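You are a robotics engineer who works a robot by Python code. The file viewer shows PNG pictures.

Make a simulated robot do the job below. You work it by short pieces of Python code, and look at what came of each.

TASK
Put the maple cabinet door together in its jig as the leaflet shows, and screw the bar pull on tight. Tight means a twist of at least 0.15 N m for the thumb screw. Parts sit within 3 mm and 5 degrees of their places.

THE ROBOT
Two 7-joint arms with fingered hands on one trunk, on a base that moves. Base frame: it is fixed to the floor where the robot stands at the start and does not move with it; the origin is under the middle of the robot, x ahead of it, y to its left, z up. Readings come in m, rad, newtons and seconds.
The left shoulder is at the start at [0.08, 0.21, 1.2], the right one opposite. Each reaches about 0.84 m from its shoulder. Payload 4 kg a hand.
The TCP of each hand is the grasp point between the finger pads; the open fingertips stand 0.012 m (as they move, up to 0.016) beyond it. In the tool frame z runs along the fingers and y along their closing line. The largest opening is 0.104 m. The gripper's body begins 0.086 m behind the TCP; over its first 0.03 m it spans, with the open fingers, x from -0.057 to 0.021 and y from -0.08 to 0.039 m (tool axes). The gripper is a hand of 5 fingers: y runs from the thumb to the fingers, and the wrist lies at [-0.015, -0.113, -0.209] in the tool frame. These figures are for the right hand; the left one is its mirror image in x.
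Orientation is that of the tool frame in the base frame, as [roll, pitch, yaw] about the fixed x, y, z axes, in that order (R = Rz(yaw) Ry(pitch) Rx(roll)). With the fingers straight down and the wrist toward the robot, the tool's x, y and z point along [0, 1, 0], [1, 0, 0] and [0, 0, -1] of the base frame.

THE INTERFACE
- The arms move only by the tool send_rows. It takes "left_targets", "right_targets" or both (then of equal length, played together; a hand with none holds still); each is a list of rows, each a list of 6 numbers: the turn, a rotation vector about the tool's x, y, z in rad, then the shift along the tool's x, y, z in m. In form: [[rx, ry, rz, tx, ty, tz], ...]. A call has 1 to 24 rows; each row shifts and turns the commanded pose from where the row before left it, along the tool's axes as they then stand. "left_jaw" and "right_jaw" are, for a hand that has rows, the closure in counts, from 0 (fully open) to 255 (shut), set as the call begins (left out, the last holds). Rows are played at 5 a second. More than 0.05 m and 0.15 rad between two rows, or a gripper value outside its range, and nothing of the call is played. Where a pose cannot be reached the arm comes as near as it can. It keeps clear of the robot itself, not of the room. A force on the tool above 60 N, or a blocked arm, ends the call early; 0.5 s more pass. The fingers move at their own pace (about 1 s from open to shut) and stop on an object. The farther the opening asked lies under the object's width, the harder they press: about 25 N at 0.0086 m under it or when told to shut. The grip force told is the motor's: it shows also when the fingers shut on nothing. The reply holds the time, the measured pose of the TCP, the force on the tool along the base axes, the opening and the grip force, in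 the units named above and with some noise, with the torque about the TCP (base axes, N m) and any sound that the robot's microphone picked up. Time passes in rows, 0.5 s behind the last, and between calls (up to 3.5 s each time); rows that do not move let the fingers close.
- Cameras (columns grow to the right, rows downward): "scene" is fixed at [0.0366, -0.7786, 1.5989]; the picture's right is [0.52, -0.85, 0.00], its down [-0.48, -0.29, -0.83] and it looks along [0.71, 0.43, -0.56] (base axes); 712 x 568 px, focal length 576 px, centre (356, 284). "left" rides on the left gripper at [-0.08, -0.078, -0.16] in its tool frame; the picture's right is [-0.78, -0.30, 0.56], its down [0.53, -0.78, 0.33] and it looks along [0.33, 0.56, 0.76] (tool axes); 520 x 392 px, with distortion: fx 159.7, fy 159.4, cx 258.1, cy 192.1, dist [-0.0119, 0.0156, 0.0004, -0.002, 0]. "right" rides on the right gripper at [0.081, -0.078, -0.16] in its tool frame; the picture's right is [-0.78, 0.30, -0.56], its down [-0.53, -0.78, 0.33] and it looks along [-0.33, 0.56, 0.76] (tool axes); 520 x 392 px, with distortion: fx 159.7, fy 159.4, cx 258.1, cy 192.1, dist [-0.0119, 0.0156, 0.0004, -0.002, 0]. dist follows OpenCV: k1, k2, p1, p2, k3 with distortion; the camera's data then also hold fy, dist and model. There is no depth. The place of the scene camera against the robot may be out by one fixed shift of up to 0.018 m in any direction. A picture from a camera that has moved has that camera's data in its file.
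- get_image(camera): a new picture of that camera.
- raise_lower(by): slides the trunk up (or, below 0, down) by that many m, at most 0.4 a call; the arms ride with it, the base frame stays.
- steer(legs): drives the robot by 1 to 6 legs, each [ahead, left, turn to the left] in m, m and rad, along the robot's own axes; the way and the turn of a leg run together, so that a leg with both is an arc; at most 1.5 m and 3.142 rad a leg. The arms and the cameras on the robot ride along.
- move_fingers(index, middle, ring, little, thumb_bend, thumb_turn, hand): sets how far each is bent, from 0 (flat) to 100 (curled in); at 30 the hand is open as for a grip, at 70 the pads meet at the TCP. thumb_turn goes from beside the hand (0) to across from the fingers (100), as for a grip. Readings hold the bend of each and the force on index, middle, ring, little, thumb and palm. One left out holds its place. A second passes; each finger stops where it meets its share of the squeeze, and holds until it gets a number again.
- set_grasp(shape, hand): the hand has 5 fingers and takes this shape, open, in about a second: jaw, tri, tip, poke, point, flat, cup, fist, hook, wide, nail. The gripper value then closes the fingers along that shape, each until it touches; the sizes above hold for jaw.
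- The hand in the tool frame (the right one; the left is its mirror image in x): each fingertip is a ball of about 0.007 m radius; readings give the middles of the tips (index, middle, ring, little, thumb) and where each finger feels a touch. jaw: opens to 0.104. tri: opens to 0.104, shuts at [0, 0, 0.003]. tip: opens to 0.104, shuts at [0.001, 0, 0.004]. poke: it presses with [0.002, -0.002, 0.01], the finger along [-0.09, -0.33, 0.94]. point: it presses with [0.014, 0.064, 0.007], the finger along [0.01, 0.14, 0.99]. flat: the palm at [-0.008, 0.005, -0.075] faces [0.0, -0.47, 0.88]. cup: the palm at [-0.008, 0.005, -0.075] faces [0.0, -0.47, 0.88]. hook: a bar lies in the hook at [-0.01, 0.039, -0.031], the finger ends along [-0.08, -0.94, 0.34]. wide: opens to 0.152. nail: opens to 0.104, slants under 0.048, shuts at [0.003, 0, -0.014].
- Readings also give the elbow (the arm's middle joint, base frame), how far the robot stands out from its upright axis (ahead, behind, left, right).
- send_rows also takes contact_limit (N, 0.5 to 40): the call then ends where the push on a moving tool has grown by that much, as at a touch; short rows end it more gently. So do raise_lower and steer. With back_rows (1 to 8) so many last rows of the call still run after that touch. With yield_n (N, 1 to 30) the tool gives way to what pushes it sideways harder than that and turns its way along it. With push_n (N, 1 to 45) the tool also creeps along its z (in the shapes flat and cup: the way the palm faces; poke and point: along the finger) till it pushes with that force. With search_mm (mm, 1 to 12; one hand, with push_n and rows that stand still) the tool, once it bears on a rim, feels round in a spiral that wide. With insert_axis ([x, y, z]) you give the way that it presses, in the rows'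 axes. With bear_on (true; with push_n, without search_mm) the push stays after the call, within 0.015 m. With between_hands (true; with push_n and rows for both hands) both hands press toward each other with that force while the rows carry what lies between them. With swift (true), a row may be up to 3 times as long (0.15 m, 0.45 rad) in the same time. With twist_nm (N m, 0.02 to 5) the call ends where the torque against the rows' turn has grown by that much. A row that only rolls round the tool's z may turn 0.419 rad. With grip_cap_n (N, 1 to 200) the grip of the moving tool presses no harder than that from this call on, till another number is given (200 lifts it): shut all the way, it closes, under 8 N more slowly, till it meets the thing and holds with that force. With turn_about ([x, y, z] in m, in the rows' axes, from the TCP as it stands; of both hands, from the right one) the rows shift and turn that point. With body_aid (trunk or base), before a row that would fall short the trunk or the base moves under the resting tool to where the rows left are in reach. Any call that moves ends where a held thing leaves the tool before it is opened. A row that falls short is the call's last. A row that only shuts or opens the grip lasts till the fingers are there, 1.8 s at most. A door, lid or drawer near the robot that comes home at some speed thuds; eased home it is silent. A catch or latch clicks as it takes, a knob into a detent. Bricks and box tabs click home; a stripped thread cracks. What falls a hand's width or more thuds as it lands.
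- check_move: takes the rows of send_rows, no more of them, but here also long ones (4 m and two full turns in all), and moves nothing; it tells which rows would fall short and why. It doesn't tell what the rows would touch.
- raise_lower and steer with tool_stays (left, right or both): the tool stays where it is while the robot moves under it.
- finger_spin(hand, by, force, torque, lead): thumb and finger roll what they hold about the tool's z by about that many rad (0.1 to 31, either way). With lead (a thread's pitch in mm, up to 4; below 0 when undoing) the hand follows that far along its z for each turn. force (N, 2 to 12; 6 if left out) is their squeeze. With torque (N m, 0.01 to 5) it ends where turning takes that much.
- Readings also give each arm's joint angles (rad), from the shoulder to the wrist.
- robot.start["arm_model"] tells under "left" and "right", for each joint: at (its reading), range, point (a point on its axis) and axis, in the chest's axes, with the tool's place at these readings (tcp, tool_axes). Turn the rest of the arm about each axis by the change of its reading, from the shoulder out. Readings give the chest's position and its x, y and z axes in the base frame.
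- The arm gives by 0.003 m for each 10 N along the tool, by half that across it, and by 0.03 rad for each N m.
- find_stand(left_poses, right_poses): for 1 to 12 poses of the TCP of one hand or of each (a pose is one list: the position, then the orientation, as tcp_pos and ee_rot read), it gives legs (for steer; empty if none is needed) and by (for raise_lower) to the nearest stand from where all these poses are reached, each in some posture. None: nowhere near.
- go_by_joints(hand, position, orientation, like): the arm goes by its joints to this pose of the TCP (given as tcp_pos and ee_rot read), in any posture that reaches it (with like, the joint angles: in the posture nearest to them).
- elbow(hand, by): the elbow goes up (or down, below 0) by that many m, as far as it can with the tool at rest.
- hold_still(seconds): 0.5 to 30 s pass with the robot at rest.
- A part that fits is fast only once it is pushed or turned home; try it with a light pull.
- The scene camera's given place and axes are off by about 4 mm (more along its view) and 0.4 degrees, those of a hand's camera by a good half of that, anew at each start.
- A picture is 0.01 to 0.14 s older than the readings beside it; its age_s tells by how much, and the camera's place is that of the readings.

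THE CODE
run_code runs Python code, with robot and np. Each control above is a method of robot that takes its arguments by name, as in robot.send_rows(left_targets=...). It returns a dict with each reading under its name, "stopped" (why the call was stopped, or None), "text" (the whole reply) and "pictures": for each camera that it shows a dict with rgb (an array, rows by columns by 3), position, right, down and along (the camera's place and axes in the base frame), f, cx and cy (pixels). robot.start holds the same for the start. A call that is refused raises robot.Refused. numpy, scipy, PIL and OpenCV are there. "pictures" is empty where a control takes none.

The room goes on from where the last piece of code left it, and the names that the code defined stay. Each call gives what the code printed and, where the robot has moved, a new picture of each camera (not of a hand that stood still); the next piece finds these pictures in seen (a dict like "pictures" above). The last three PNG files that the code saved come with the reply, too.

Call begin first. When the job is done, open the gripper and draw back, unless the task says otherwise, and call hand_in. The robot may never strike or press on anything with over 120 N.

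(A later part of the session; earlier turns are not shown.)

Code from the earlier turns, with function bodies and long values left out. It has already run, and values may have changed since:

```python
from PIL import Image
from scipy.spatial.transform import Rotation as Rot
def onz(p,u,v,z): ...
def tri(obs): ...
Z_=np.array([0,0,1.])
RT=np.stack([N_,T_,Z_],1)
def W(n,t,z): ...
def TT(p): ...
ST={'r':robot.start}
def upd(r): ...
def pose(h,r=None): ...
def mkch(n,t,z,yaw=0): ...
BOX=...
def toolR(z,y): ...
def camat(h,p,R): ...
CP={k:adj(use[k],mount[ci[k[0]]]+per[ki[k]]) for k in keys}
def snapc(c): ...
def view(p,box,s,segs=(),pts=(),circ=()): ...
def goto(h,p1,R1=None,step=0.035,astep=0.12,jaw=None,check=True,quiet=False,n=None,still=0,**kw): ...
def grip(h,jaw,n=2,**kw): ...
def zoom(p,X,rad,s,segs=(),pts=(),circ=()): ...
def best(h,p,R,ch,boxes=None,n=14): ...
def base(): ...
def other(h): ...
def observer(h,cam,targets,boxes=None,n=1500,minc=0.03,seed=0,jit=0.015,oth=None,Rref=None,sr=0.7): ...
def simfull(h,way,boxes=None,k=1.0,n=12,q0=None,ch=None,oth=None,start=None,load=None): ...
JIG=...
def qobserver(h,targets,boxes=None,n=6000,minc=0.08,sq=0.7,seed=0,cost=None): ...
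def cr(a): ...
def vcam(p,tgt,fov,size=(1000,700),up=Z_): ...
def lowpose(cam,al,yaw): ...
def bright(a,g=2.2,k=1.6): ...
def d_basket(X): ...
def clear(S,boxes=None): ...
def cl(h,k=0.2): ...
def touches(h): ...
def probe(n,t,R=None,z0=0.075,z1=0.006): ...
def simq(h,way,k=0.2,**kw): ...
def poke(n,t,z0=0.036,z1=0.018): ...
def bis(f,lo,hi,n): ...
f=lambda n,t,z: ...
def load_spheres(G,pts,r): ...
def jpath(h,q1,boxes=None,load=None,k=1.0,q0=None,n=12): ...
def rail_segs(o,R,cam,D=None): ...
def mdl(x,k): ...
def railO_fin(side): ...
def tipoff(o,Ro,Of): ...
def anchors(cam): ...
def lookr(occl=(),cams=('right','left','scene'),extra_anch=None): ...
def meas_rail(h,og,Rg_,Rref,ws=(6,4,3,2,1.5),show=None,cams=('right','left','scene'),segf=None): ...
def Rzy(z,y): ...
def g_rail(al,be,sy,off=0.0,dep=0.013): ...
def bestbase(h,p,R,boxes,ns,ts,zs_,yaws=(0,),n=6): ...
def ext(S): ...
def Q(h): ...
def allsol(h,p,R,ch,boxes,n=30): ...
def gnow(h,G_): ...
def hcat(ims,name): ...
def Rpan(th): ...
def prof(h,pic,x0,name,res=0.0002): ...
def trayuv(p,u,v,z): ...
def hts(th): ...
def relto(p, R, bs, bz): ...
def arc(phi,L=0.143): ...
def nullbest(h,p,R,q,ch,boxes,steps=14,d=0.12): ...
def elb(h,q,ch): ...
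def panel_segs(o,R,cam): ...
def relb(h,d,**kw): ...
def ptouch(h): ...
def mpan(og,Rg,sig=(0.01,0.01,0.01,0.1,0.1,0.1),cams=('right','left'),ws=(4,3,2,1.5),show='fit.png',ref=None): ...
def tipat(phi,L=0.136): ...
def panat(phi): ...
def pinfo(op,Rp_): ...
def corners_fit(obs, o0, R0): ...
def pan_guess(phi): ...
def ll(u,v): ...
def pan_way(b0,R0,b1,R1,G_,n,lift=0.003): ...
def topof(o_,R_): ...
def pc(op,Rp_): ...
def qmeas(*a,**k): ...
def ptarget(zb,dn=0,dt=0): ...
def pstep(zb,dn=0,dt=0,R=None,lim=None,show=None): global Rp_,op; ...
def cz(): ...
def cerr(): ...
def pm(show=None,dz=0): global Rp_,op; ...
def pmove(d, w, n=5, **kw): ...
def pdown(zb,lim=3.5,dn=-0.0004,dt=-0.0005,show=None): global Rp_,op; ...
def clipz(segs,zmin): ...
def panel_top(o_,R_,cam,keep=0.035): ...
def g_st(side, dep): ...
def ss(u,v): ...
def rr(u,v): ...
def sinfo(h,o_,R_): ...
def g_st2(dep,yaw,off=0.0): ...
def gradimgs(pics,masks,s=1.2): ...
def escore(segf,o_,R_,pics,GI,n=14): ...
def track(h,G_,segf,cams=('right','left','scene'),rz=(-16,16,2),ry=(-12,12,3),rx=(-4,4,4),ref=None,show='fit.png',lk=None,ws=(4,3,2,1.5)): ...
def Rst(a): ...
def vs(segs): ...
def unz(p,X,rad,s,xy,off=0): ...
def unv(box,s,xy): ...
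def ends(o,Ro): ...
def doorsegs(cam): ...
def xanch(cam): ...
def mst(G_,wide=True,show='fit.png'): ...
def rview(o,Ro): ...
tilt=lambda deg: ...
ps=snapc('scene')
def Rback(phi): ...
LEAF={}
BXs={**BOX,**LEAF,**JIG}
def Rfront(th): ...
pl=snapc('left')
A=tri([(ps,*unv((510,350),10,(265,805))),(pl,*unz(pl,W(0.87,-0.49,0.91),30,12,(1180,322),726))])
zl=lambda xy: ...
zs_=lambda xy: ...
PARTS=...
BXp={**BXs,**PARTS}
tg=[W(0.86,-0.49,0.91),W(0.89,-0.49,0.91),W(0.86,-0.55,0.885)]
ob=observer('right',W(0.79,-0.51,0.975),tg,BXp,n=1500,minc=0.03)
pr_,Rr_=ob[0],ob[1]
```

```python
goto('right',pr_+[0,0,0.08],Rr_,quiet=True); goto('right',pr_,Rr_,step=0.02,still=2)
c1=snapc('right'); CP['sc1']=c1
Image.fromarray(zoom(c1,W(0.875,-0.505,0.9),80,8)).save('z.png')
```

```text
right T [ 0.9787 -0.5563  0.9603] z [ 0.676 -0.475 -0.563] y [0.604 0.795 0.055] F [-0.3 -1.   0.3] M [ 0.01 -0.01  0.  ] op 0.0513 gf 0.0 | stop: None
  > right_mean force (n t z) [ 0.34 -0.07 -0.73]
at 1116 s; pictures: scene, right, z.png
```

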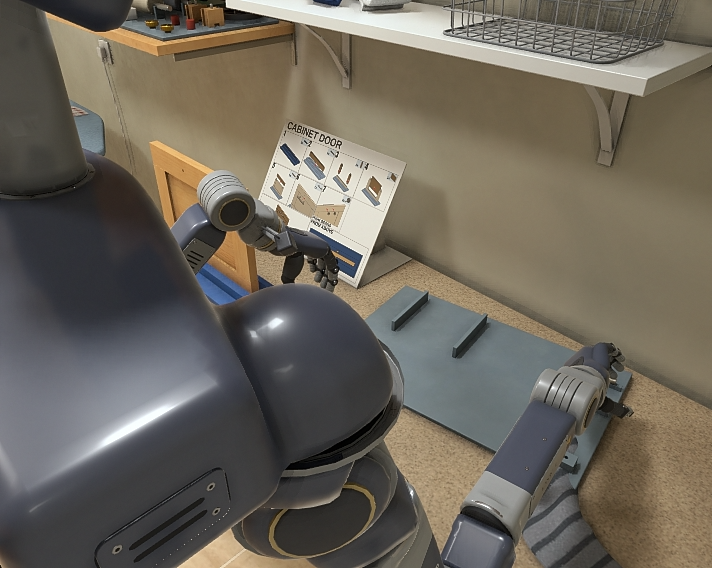

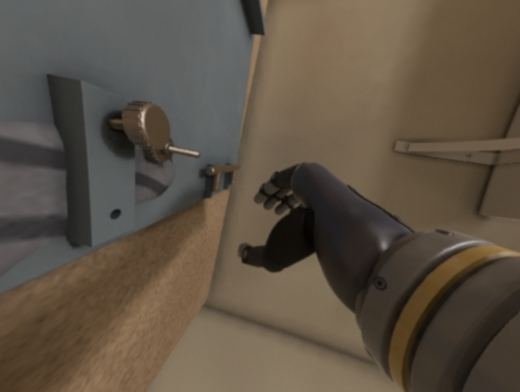

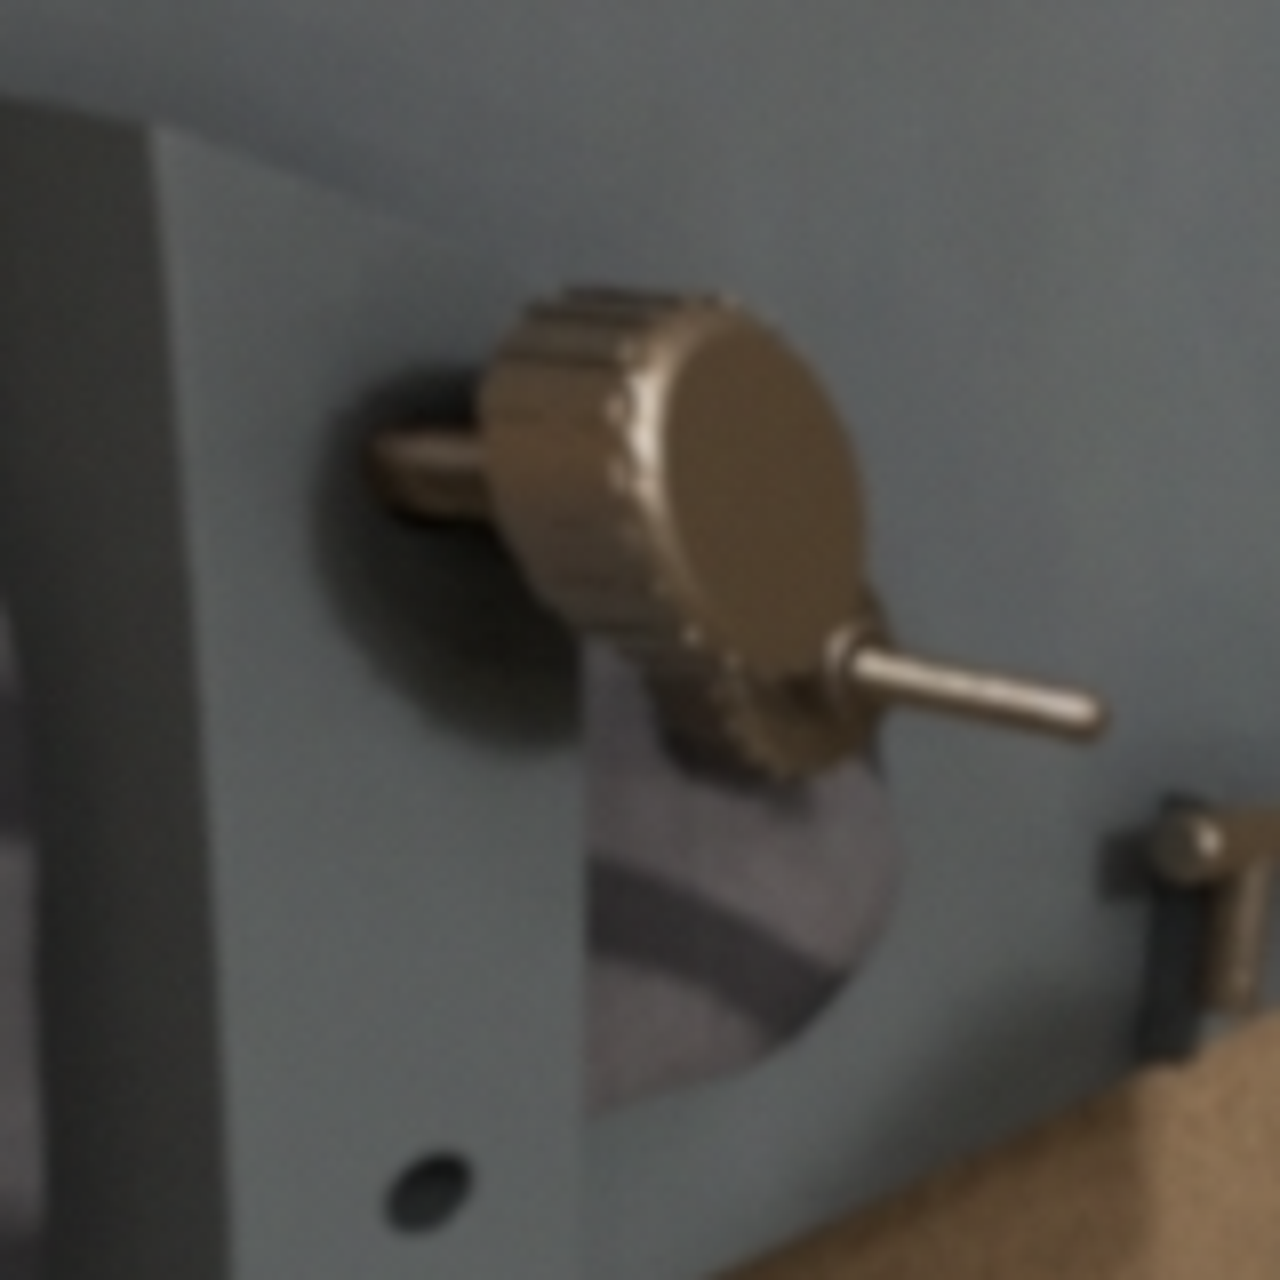

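```python
way=[(pr_+W(0.02,-0.07,0.0),Rr_),(pr_+W(0.02,0.06,0.0),Rr_),(pr_+W(0.12,-0.07,0.01),Rr_)]
q,rows=simfull('right',way,BXp)
if rows[:,0].min()>0.02 and rows[:,2].max()<0.002:
    for i,(p_,R_) in enumerate(way):
        goto('right',p_,R_,step=0.02,still=2,quiet=True); CP['sc%d'%(i+2)]=snapc('right')
    hcat([zoom(CP['sc2'],W(0.885,-0.5,0.9),60,7),zoom(CP['sc3'],W(0.885,-0.5,0.9),60,7)],'z.png')
    Image.fromarray(zoom(CP['sc4'],W(1.04,-0.51,0.886),70,8)).save('z2.png')
```

```text
sim [ 0.6   0.6  -0.69  1.14  0.55 -0.5  -1.34] clear (0.042, 'screws') other 0.338 err 0.0002 jm 1.11
  sim [ 0.22  0.54 -0.53  1.18 -0.01 -0.54 -0.83] clear (0.041, 'screws') other 0.291 err 0.0002 jm 1.12
  sim [ 0.36  0.99 -0.77  0.53  0.99 -0.28 -1.53] clear (0.036, 'screws') other 0.303 err 0.0002 jm 0.50
at 1124 s; pictures: scene, right, z.png, z2.png
```

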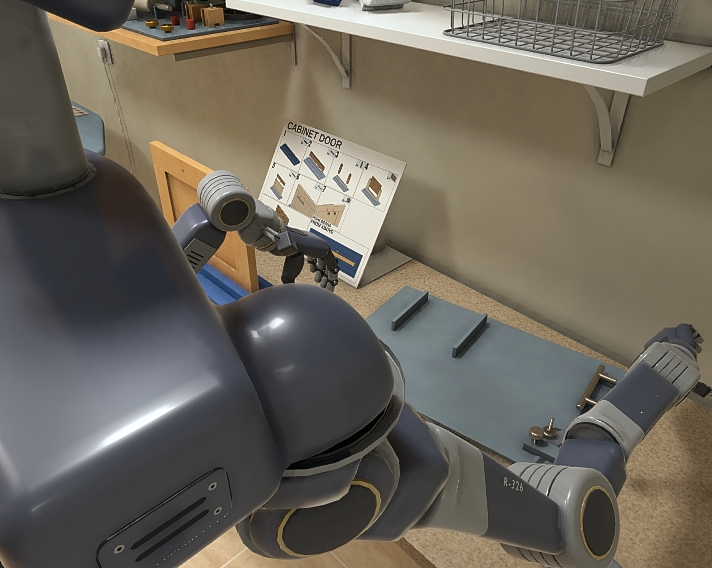

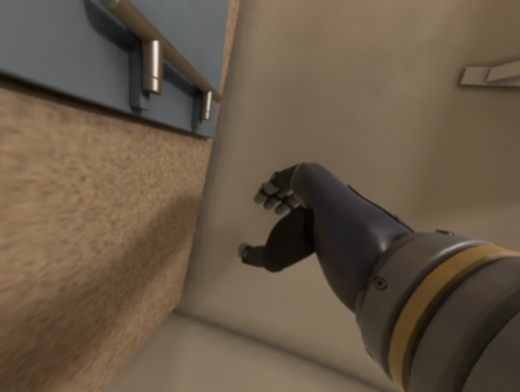

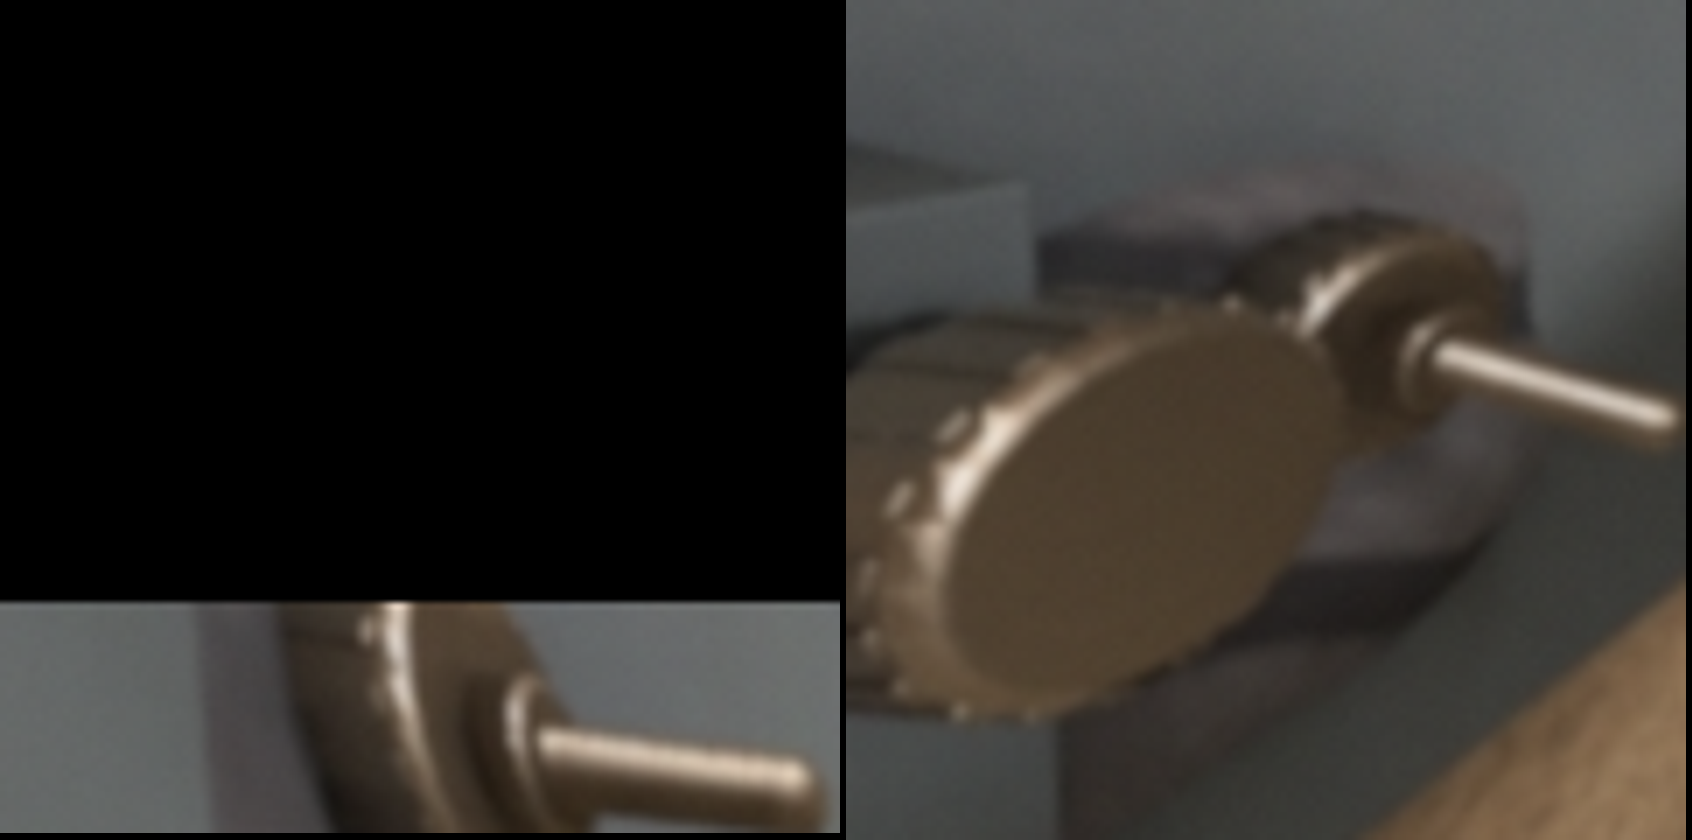

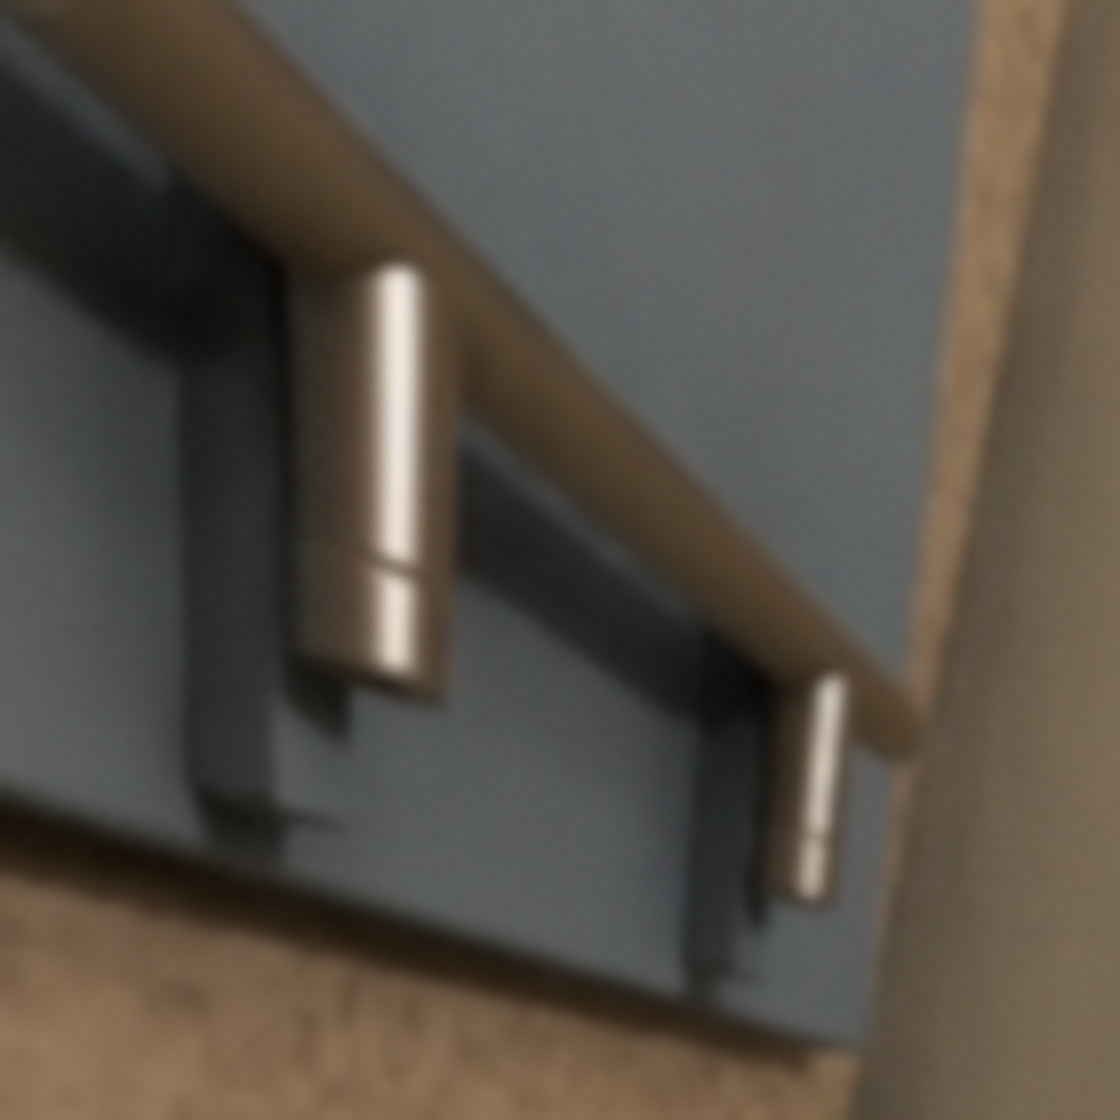

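```python
def perp2(a):
    a=a/np.linalg.norm(a); u=np.cross(a,[0,0,1.]) if abs(a[2])<0.9 else np.cross(a,[1.,0,0]); u/=np.linalg.norm(u); return u,np.cross(a,u)
def circ3(c,a,r,n=20):
    u,v=perp2(a); P_=[c+r*(np.cos(x)*u+np.sin(x)*v) for x in np.linspace(0,2*np.pi,n+1)]; return list(zip(P_[:-1],P_[1:]))
def silh(a,b,r,cam):
    ax=(b-a)/np.linalg.norm(b-a); d=cam-a; d=d-ax*(d@ax); D=np.linalg.norm(d); d/=D; s=np.cross(ax,d); c_=min(r/D,1); s_=np.sqrt(1-c_*c_)
    return [(a+r*(c_*d+sg*s_*s),b+r*(c_*d+sg*s_*s)) for sg in(1,-1)]
def cyl(a,b,r,cam,ends=(1,1)):
    S=silh(a,b,r,cam)
    if ends[0]: S+=circ3(a,b-a,r)
    if ends[1]: S+=circ3(b,b-a,r)
    return S
SC=dict(R=0.011,H=0.011,rc=0.0042,hc=0.003,r=0.002,L=0.027)
def screw_segs(o,a,cam): # o = centre of the head's top face, a = unit vector toward the tip
    h1=o+a*SC['H']; h2=h1+a*SC['hc']; tp=h2+a*SC['L']
    return cyl(o,h1,SC['R'],cam)+cyl(h1,h2,SC['rc'],cam,(0,1))+cyl(h2,tp,SC['r'],cam,(0,1))
z1=lambda xy: unz(CP['sc1'],W(0.875,-0.505,0.9),80,8,xy); z2=lambda xy: unz(CP['sc2'],W(0.885,-0.5,0.9),60,7,xy); z3=lambda xy: unz(CP['sc3'],W(0.885,-0.5,0.9),60,7,xy,846)
tip2,e=tri([(CP['sc1'],*z1((1094,716))),(CP['sc2'],*z2((808,800))),(CP['sc3'],*z3((1664,421)))]); print(TT(tip2),e)
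col2,e=tri([(CP['sc1'],*z1((856,668))),(CP['sc2'],*z2((545,755))),(CP['sc3'],*z3((1447,362)))]); print(TT(col2),e)
hd1,e=tri([(CP['sc1'],*z1((757,497))),(CP['sc3'],*z3((1140,512)))]); print(TT(hd1),e)
a2=(tip2-col2); print(np.linalg.norm(a2)); a2/=np.linalg.norm(a2); print(RT.T@a2)
SC['L']=np.linalg.norm(tip2-col2); o_s2=col2-a2*(SC['H']+SC['hc']); a1=-Z_
ims=[]
for k,c_,rad,s in (('sc1',W(0.875,-0.495,0.9),55,8),('sc3',W(0.88,-0.5,0.9),70,6)):
    p=CP[k]; ims.append(zoom(p,c_,rad,s,segs=screw_segs(o_s2,a2,p['position'])+screw_segs(hd1,a1,p['position'])))
hcat(ims,'z.png')
```

```text
[ 0.9047 -0.501   0.9166] [0.0006 0.0005 0.0003]
[ 0.904  -0.501   0.8935] [0.0005 0.0006 0.0009]
[ 0.8665 -0.4954  0.914 ] [0.0002 0.0002]
0.02312176496573455
[0.03   0.0009 0.9995]
at 1124 s; pictures: z.png
```

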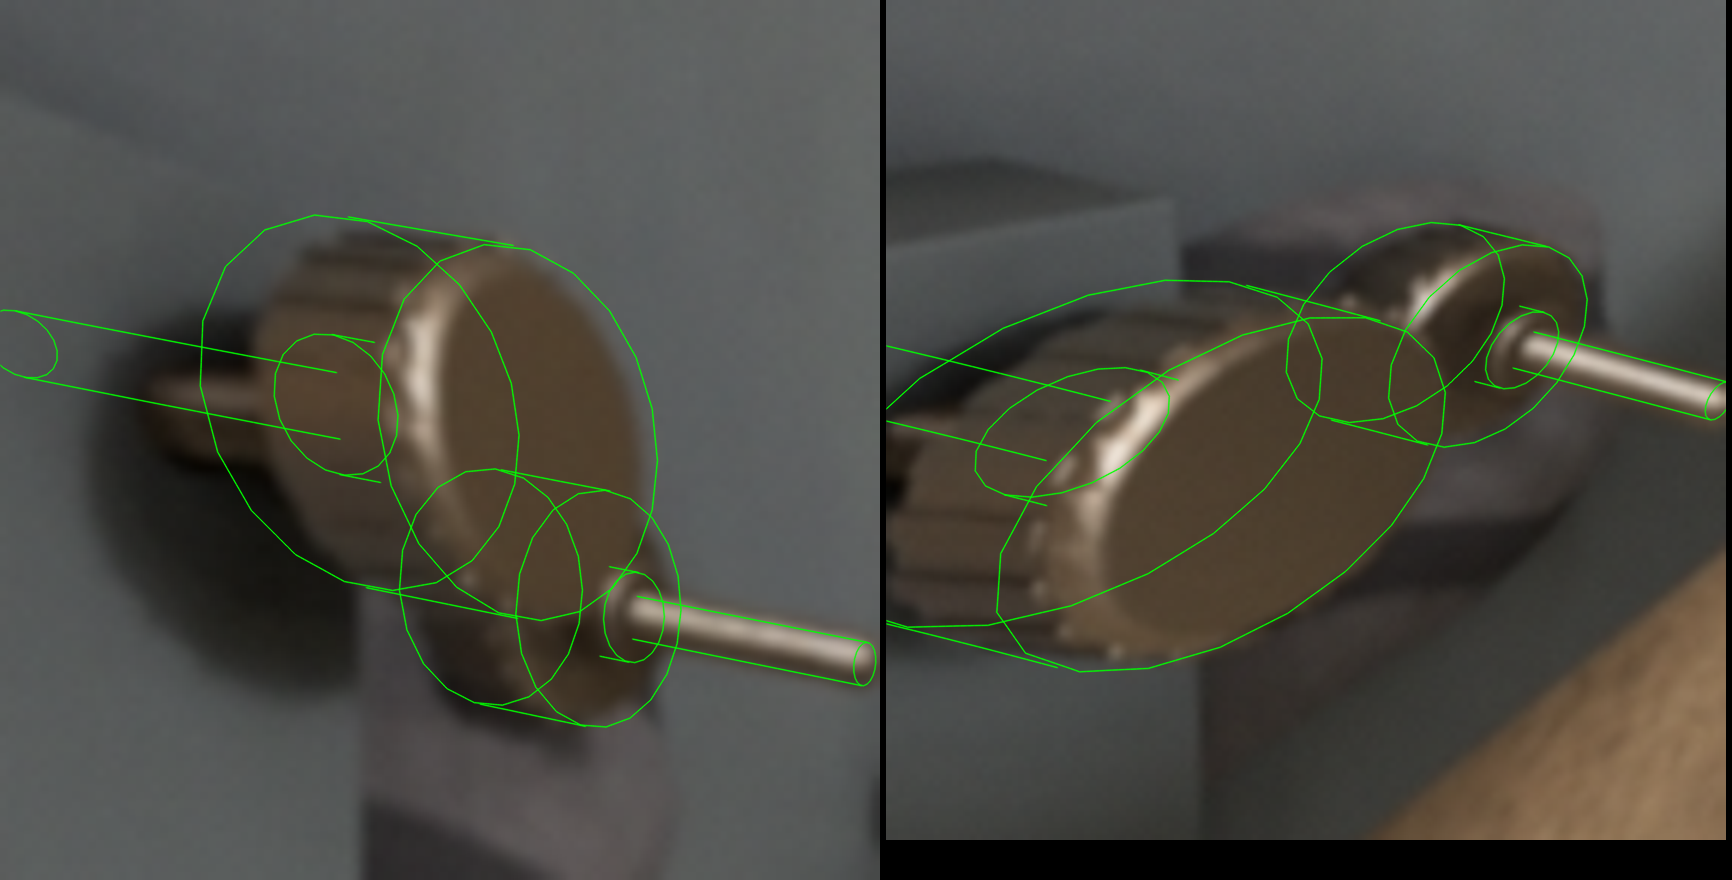

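```python
SC.update(R=0.0101,H=0.0095,hc=0.0035,L=0.0238)
h2,e=tri([(CP['sc1'],*z1((430,1193))),(ps,*zs_((562,1075)))]); print('hole2',TT(h2),e)
h1=onz(CP['sc1'],*z1((415,478)),h2[2]); print('hole1',TT(h1))
a1=(h1-hd1)/np.linalg.norm(h1-hd1); print(RT.T@a1)
o_s2=col2-a2*(SC['H']+SC['hc'])
ims=[]
for k,c_,rad,s in (('sc1',W(0.875,-0.495,0.9),55,8),('sc3',W(0.88,-0.5,0.9),70,6)):
    p=CP[k]; ims.append(zoom(p,c_,rad,s,segs=screw_segs(o_s2,a2,p['position'])+screw_segs(hd1,a1,p['position'])))
hcat(ims,'z.png')
# pull: frame o = bar centre, x = post direction, y = along the bar
PU=dict(L=0.126,r=0.006,pr=0.005,ph=0.033,s=0.038)
def pull_all(o,R,cam):
    S=cyl(o-R[:,1]*PU['L']/2,o+R[:,1]*PU['L']/2,PU['r'],cam)
    for s in(1,-1): S+=cyl(o+R[:,1]*s*PU['s']+R[:,0]*0.005,o+R[:,1]*s*PU['s']+R[:,0]*PU['ph'],PU['pr'],cam,(0,1))
    return S
z4=lambda xy: unz(CP['sc4'],W(1.04,-0.51,0.886),70,8,xy)
for nm,a,b in (('post1 end',(925,572),(368,680)),('post2 end',(1057,320),(802,903)),('bar far',(922,165),(905,745))):
    X,e=tri([(ps,*zs_(a)),(CP['sc4'],*z4(b))]); print(nm,TT(X),e)
X,e=tri([(ps,*zs_((693,571))),(CP['sc1'],*z1((1185,847)))]); print('bar near',TT(X),e)
```

```text
hole2 [ 0.8746 -0.5477  0.89  ] [0.0003 0.0003]
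hole1 [ 0.8663 -0.4982  0.89  ]
[-0.0052 -0.117  -0.9931]
post1 end [ 1.0131 -0.5368  0.8919] [0.0001 0.0001]
post2 end [ 1.0859 -0.5247  0.8937] [0.0001 0.0001]
bar far [ 1.1112 -0.4881  0.8909] [0.0008 0.0008]
bar near [ 0.9863 -0.5091  0.8902] [0.0001 0.0001]
at 1124 s; pictures: z.png
```

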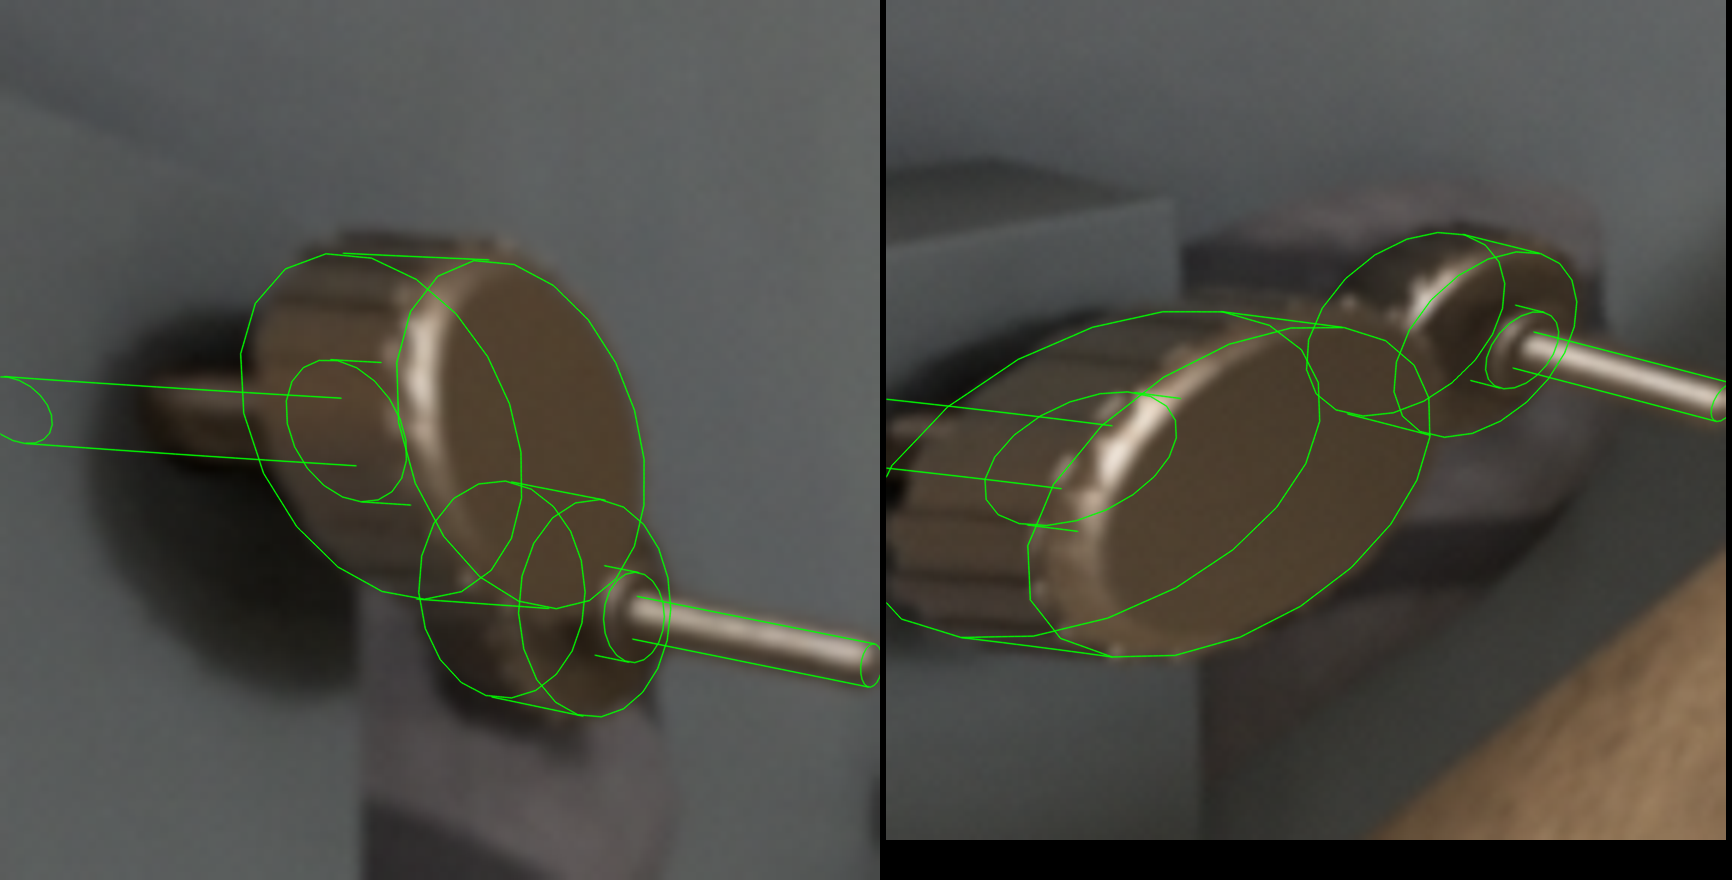

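```python
p,R=pose('right'); goto('right',p+W(-0.10,0.0,0.08),R,quiet=True)
def tp(h): return np.round(np.array(ST['r'][h+'_fingertips'])*1000,1).tolist()
for sh in ('tri','tip','nail'):
    upd(robot.set_grasp(shape=sh,hand='left')); 
    print(sh,'open',round(ST['r']['left_opening'],4),tp('left'))
    for j in (190,225,255):
        grip('left',j,6,grip_cap_n=10)
```

```text
tri open 0.0995 [[-8.9, 57.4, 2.9], [9.3, 57.9, 4.2], [25.1, -7.5, -51.3], [36.3, -8.3, -57.2], [-0.1, -58.8, 2.3]]
left T [ 0.7302 -0.1201  1.05  ] z [ 0.054 -0.026 -0.998] y [ 0.996 -0.075  0.056] F [-0.4  0.8 -0.5] M [ 0.01 -0.02 -0.02] op 0.0248 gf 0.1 | stop: None
  fingers [0.0, 0.0, 0.1, 0.0, 0.0, 0.0] bend [60.0, 59.0, 95.0, 96.0, 60.0, 100.0] tips [[-8.8, 20.2, 4.7], [9.1, 20.5, 4.8], [24.9, -6.9, -55.0], [36.2, -8.1, -61.4], [0.4, -21.1, 2.3]]
left T [ 0.7302 -0.1201  1.05  ] z [ 0.054 -0.026 -0.998] y [ 0.996 -0.075  0.056] F [-0.9  0.1  0.3] M [ 0.01 -0.01  0.03] op 0.0115 gf 0.0 | stop: None
  fingers [0.0, 0.1, 0.0, 0.0, 0.0, 0.1] bend [65.0, 65.0, 95.0, 96.0, 66.0, 100.0] tips [[-8.5, 12.5, 3.5], [9.4, 13.1, 3.5], [25.6, -6.8, -55.3], [36.2, -8.1, -61.4], [0.0, -14.6, 3.7]]
left T [ 0.7302 -0.1201  1.05  ] z [ 0.054 -0.026 -0.998] y [ 0.996 -0.075  0.056] F [-0.2 -0.7  0.2] M [ 0.03  0.01 -0.01] op 0.0 gf 9.7 | stop: None
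  fingers [0.0, 0.0, 0.0, 0.0, 0.0, 0.0] bend [71.0, 71.0, 100.0, 100.0, 70.0, 100.0] tips [[-9.1, 2.9, 3.6], [8.6, 2.8, 3.9], [25.5, -6.6, -64.1], [36.9, -6.1, -69.6], [0.3, -2.8, 1.7]]
tip open 0.0947 [[-2.0, 54.6, 4.1], [8.4, -5.3, -45.1], [25.5, -6.7, -56.7], [35.4, -7.7, -64.8], [0.2, -57.2, 2.5]]
left T [ 0.7303 -0.1201  1.05  ] z [ 0.054 -0.026 -0.998] y [ 0.996 -0.075  0.056] F [-0.4 -0.1  0.6] M [ 0.02 -0.03 -0.03] op 0.0234 gf 0.0 | stop: None
  fingers [0.1, 0.0, 0.1, 0.0, 0.1, 0.0] bend [59.0, 93.0, 95.0, 96.0, 61.0, 100.0] tips [[-0.5, 19.6, 4.2], [9.2, -4.2, -46.8], [24.7, -6.9, -54.7], [35.5, -7.9, -61.8], [0.2, -20.9, 2.9]]
left T [ 0.7302 -0.1201  1.05  ] z [ 0.054 -0.026 -0.998] y [ 0.996 -0.075  0.056] F [0.3 0.5 0.1] M [ 0.   -0.01  0.02] op 0.0133 gf 0.0 | stop: None
  fingers [0.0, 0.0, 0.1, 0.0, 0.0, 0.0] bend [65.0, 93.0, 95.0, 96.0, 65.0, 100.0] tips [[-0.8, 13.1, 4.5], [9.2, -4.2, -46.8], [24.7, -6.9, -54.7], [35.5, -7.9, -61.8], [0.3, -13.8, 2.7]]
left T [ 0.7302 -0.1201  1.05  ] z [ 0.054 -0.026 -0.998] y [ 0.996 -0.075  0.056] F [-0.1  0.3  0.8] M [0.02 0.06 0.02] op 0.0001 gf 10.1 | stop: None
  fingers [0.0, 0.1, 0.1, 0.0, 0.1, 0.0] bend [70.0, 97.0, 99.0, 100.0, 70.0, 100.0] tips [[-5.5, 3.9, 4.4], [9.6, -4.0, -52.8], [25.0, -5.2, -61.2], [35.9, -6.2, -66.9], [0.3, -5.4, 3.4]]
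nail open 0.0914 [[0.6, 55.2, 2.9], [9.1, -4.0, -47.7], [25.2, -7.1, -56.4], [36.3, -7.5, -63.5], [0.7, -57.8, 1.9]]
left T [ 0.7302 -0.1201  1.05  ] z [ 0.054 -0.026 -0.998] y [ 0.996 -0.075  0.056] F [0.4 0.3 0.6] M [-0.03 -0.02  0.01] op 0.027 gf 0.1 | stop: None
  fingers [0.1, 0.0, 0.0, 0.0, 0.1, 0.0] bend [71.0, 93.0, 95.0, 96.0, 50.0, 100.0] tips [[-2.0, 21.5, -13.9], [9.4, -3.6, -46.2], [25.5, -7.2, -54.9], [36.8, -7.6, -61.5], [-1.8, -21.0, -14.7]]
left T [ 0.7302 -0.1201  1.05  ] z [ 0.054 -0.026 -0.998] y [ 0.996 -0.075  0.056] F [ 0.2 -0.3  0.8] M [-0.04  0.01  0.01] op 0.0121 gf 0.0 | stop: None
  fingers [0.0, 0.0, 0.1, 0.0, 0.0, 0.0] bend [73.0, 93.0, 95.0, 96.0, 50.0, 100.0] tips [[-2.1, 12.8, -12.8], [9.4, -3.6, -46.2], [25.5, -7.2, -54.9], [37.1, -7.7, -61.4], [-1.5, -14.1, -14.6]]
left T [ 0.7302 -0.1201  1.05  ] z [ 0.054 -0.026 -0.998] y [ 0.996 -0.075  0.056] F [ 0.5 -0.1  0.4] M [-0.03  0.   -0.01] op 0.0 gf 10.0 | stop: None
  fingers [0.0, 0.0, 0.0, 0.0, 0.0, 0.1] bend [77.0, 100.0, 100.0, 100.0, 50.0, 100.0] tips [[-5.6, 3.1, -14.0], [9.0, -3.7, -58.1], [25.0, -7.6, -63.3], [36.6, -6.8, -69.8], [-2.1, -7.3, -16.2]]
at 1149 s; pictures: scene, right, left
```

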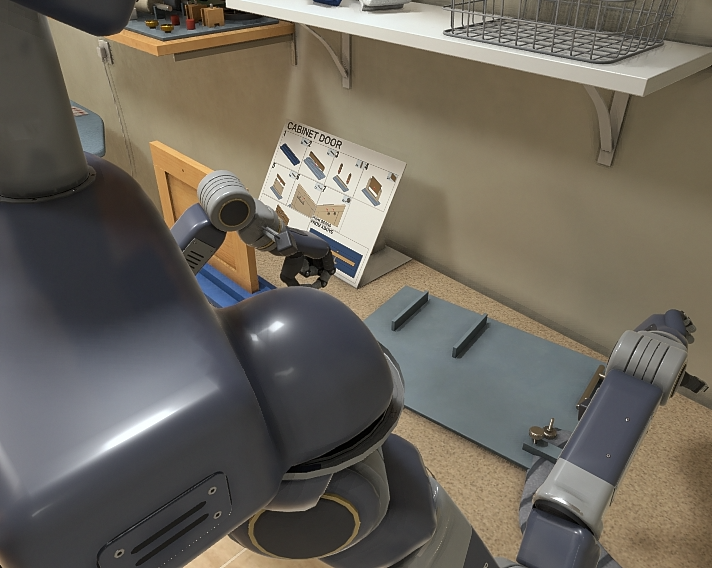

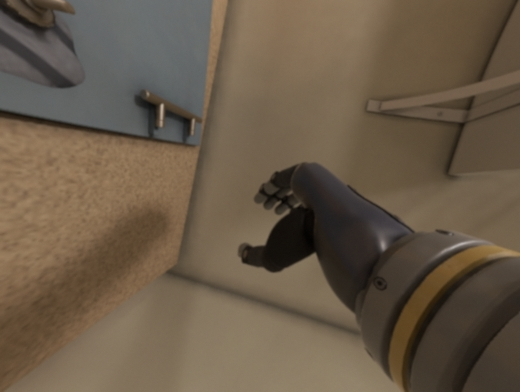

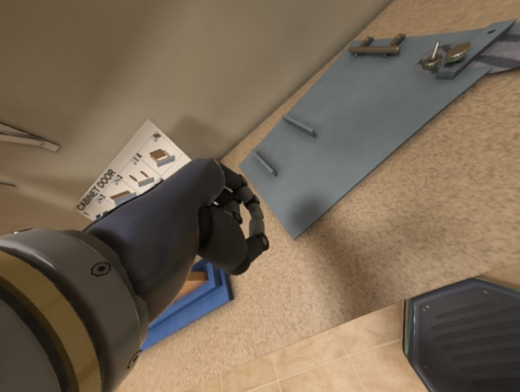

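```python
upd(robot.set_grasp(shape='tip',hand='left')); grip('left',200,4,quiet=True) if False else None
b=base(); tgt=[W(b[0],b[1],z) for z in (0.6,0.8,0.95)]
ob=qobserver('left',tgt,BXp,n=3000,minc=0.07,sq=0.6); print(TT(ob[0]),np.round(ob[2],2),TT(camat('left',ob[0],ob[1])['position']))
jpath('left',ob[2],BXp); q,rows=simfull('left',[(ob[0],ob[1])],BXp)
```

```text
15
[ 0.6407 -0.2845  1.0082] [ 0.58  0.54 -0.93  1.8   1.07 -1.81  0.11] [ 0.6396 -0.2559  1.1997]
  jpath (0.102, 'tray') other 0.239
  sim [ 0.63  0.58 -1.01  1.8   1.11 -1.77  0.13] clear (0.104, 'table') other 0.239 err 0.0000 jm 0.22
at 1150 s; pictures: scene, left
```

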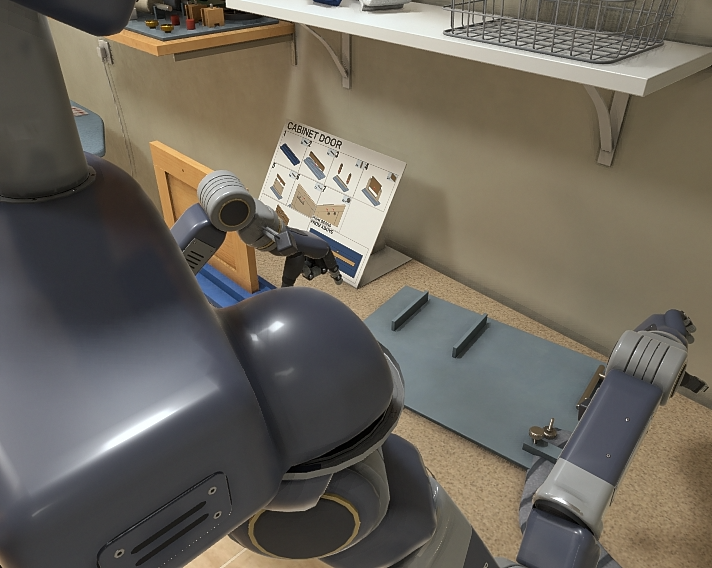

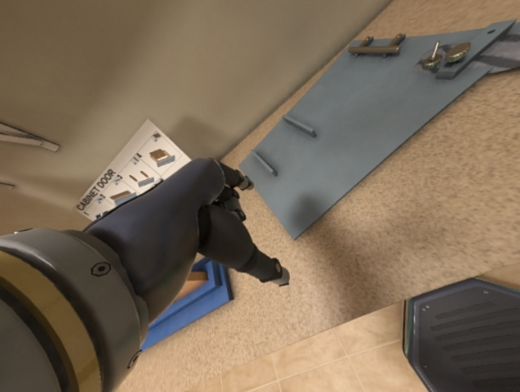

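```python
goto('left',ob[0],ob[1],still=1)
pl=snapc('left'); CP['trunk']=pl
b=base(); segs=[]
for z in (0.74,0.862):
    segs+=circ3(W(b[0],b[1],z),Z_,0.10,24)
segs+=[(W(b[0],b[1],0.2),W(b[0],b[1],1.1))]
Image.fromarray(view(pl,(0,0,520,392),2.8,segs=segs)).save('z.png')
```

```text
left T [ 0.6396 -0.2844  1.0095] z [-0.571 -0.127 -0.811] y [ 0.584 -0.757 -0.292] F [-0.7 -0.1  0.2] M [ 0.   -0.04 -0.03] op 0.0987 gf 0.1 | stop: None
at 1152 s; pictures: scene, left, z.png
```

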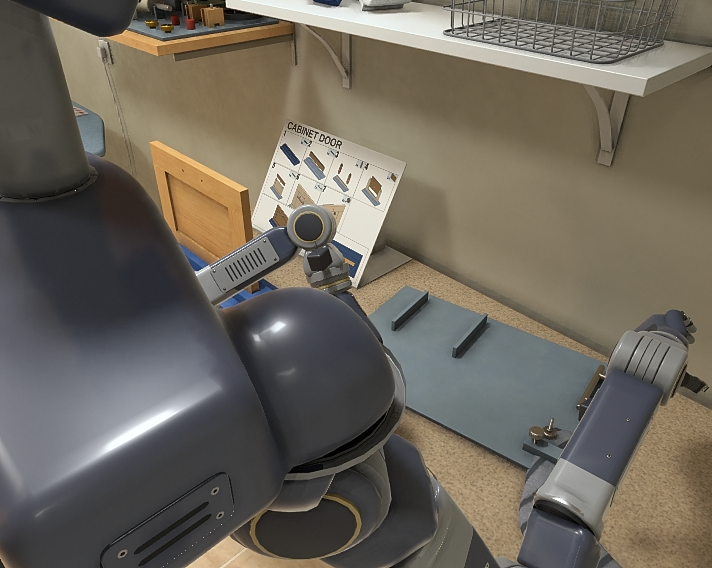

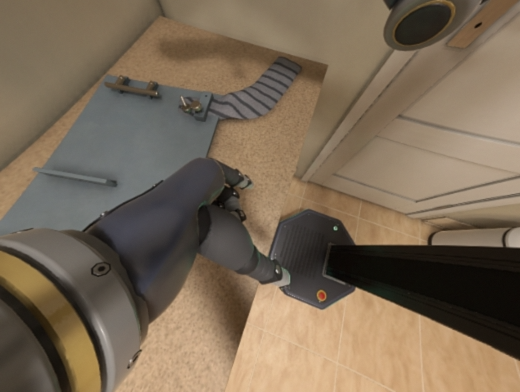

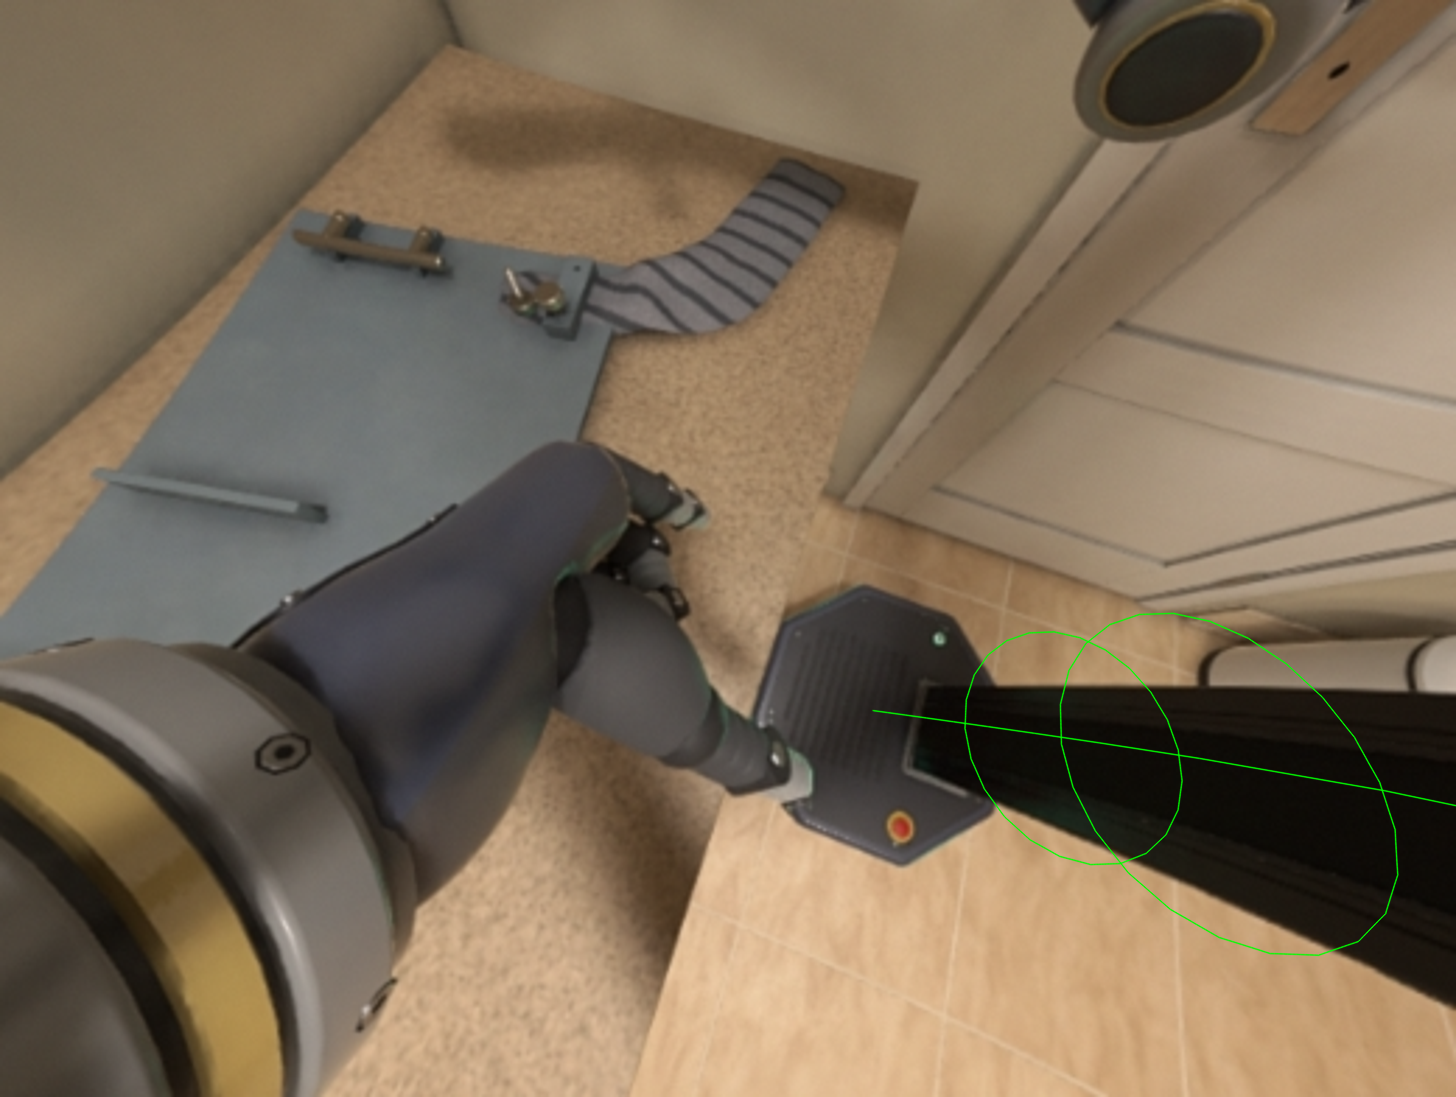

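```python
BOX['roomdoor']=([-0.6,-2,0],[0.56,-0.80,2.1]); BXs={**BOX,**LEAF,**JIG}; BXp={**BXs,**PARTS}
BXq={**BXs,'tray':PARTS['tray'],'batt':PARTS['batt']}
pS2=col2+a2*0.010
def Rdown(psi): a=np.radians(psi); return toolR([0,0,-1],[np.cos(a),np.sin(a),0])
oP=W(1.0488,-0.4986,0.8905); xP=np.array([0.166,-0.986,0]); 
def Rpull(th): a=np.radians(th); return toolR(xP*np.sin(a)+[0,0,-np.cos(a)],xP*np.cos(a)+[0,0,np.sin(a)])
out=[]
for bn in (0.40,0.45):
  for bt in (-0.3,-0.38,-0.45):
    for yw in (0,-0.3,-0.6):
      for bz in (1.2,1.3):
        ch=mkch(bn,bt,bz,yw)
        a=best('left',pS2,Rdown(-65),ch,BXs,n=4); b_=best('left',oP,Rpull(15),ch,BXs,n=4)
        out.append((bn,bt,yw,bz,None if a is None else a[1],None if b_ is None else b_[1]))
for r_ in sorted(out,key=lambda r:-min(r[4] or 0,r[5] or 0))[:12]: print(r_)
```

```text
(0.4, -0.45, -0.6, 1.2, 0.51, 0.67)
(0.4, -0.45, -0.6, 1.3, 0.38, 0.84)
(0.45, -0.45, -0.3, 1.3, 0.26, 0.94)
(0.45, -0.45, 0, 1.3, 0.21, 0.48)
(0.4, -0.45, -0.3, 1.3, 0.19, 0.61)
(0.4, -0.38, -0.3, 1.2, 0.18, 0.75)
(0.4, -0.45, 0, 1.2, 0.18, 0.32)
(0.45, -0.3, -0.6, 1.2, 0.17, 0.73)
(0.4, -0.3, -0.6, 1.2, 0.16, 0.84)
(0.45, -0.45, -0.3, 1.2, 0.15, 0.79)
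(0.45, -0.45, -0.6, 1.3, 0.15, 0.72)
(0.4, -0.45, -0.3, 1.2, 0.14, 0.87)
at 1152 s; pictures: none, as the robot has not moved
```

```python
out=[]
for bn,bt,yw in ((0.42,-0.38,0),(0.42,-0.38,-0.3),(0.42,-0.42,-0.3),(0.42,-0.35,-0.5)):
  for bz in (1.3,1.38,1.45):
    ch=mkch(bn,bt,bz,yw)
    b_=best('left',oP,Rpull(15),ch,BXs,n=4)
    row=[]
    for psi in (-90,-65,-45):
        for ty in (0,20,-20):
            a=best('left',pS2,Rdown(psi)@Rot.from_rotvec([0,np.radians(ty),0]).as_matrix(),ch,BXs,n=5); row.append(None if a is None else a[1])
    print(bn,bt,yw,bz,'pull',None if b_ is None else b_[1],row)
```

```text
0.42 -0.38 0 1.3 pull None [0.53, 0.4, 0.4, 0.12, None, 0.52, None, None, 0.18]
0.42 -0.38 0 1.38 pull None [0.7, 0.56, None, 0.19, None, 0.61, None, None, 0.3]
0.42 -0.38 0 1.45 pull None [0.33, 0.76, None, 0.34, None, 0.12, None, 0.05, 0.58]
0.42 -0.38 -0.3 1.3 pull 0.65 [0.53, 0.42, 0.65, 0.09, None, 0.37, 0.04, None, 0.08]
0.42 -0.38 -0.3 1.38 pull 0.22 [0.45, 0.43, 0.65, 0.17, None, 0.6, 0.06, 0.03, 0.25]
0.42 -0.38 -0.3 1.45 pull None [0.82, 0.45, 0.21, 0.15, None, 0.64, 0.09, 0.03, 0.3]
0.42 -0.42 -0.3 1.3 pull 0.72 [0.54, 0.45, 0.67, 0.2, 0.03, 0.46, 0.03, None, 0.11]
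0.42 -0.42 -0.3 1.38 pull 0.34 [0.73, 0.47, 0.75, 0.2, 0.05, 0.54, 0.06, None, 0.3]
0.42 -0.42 -0.3 1.45 pull None [0.85, 0.6, 0.38, 0.23, None, 0.67, 0.07, 0.03, 0.34]
0.42 -0.35 -0.5 1.3 pull 0.87 [0.38, 0.31, 0.61, 0.07, 0.04, 0.35, 0.03, 0.03, 0.03]
0.42 -0.35 -0.5 1.38 pull 0.54 [0.54, 0.31, 0.82, 0.04, 0.06, 0.46, 0.05, 0.03, 0.21]
0.42 -0.35 -0.5 1.45 pull None [0.57, 0.35, 0.52, 0.1, None, 0.73, 0.07, 0.03, 0.18]
at 1152 s; pictures: none, as the robot has not moved
```

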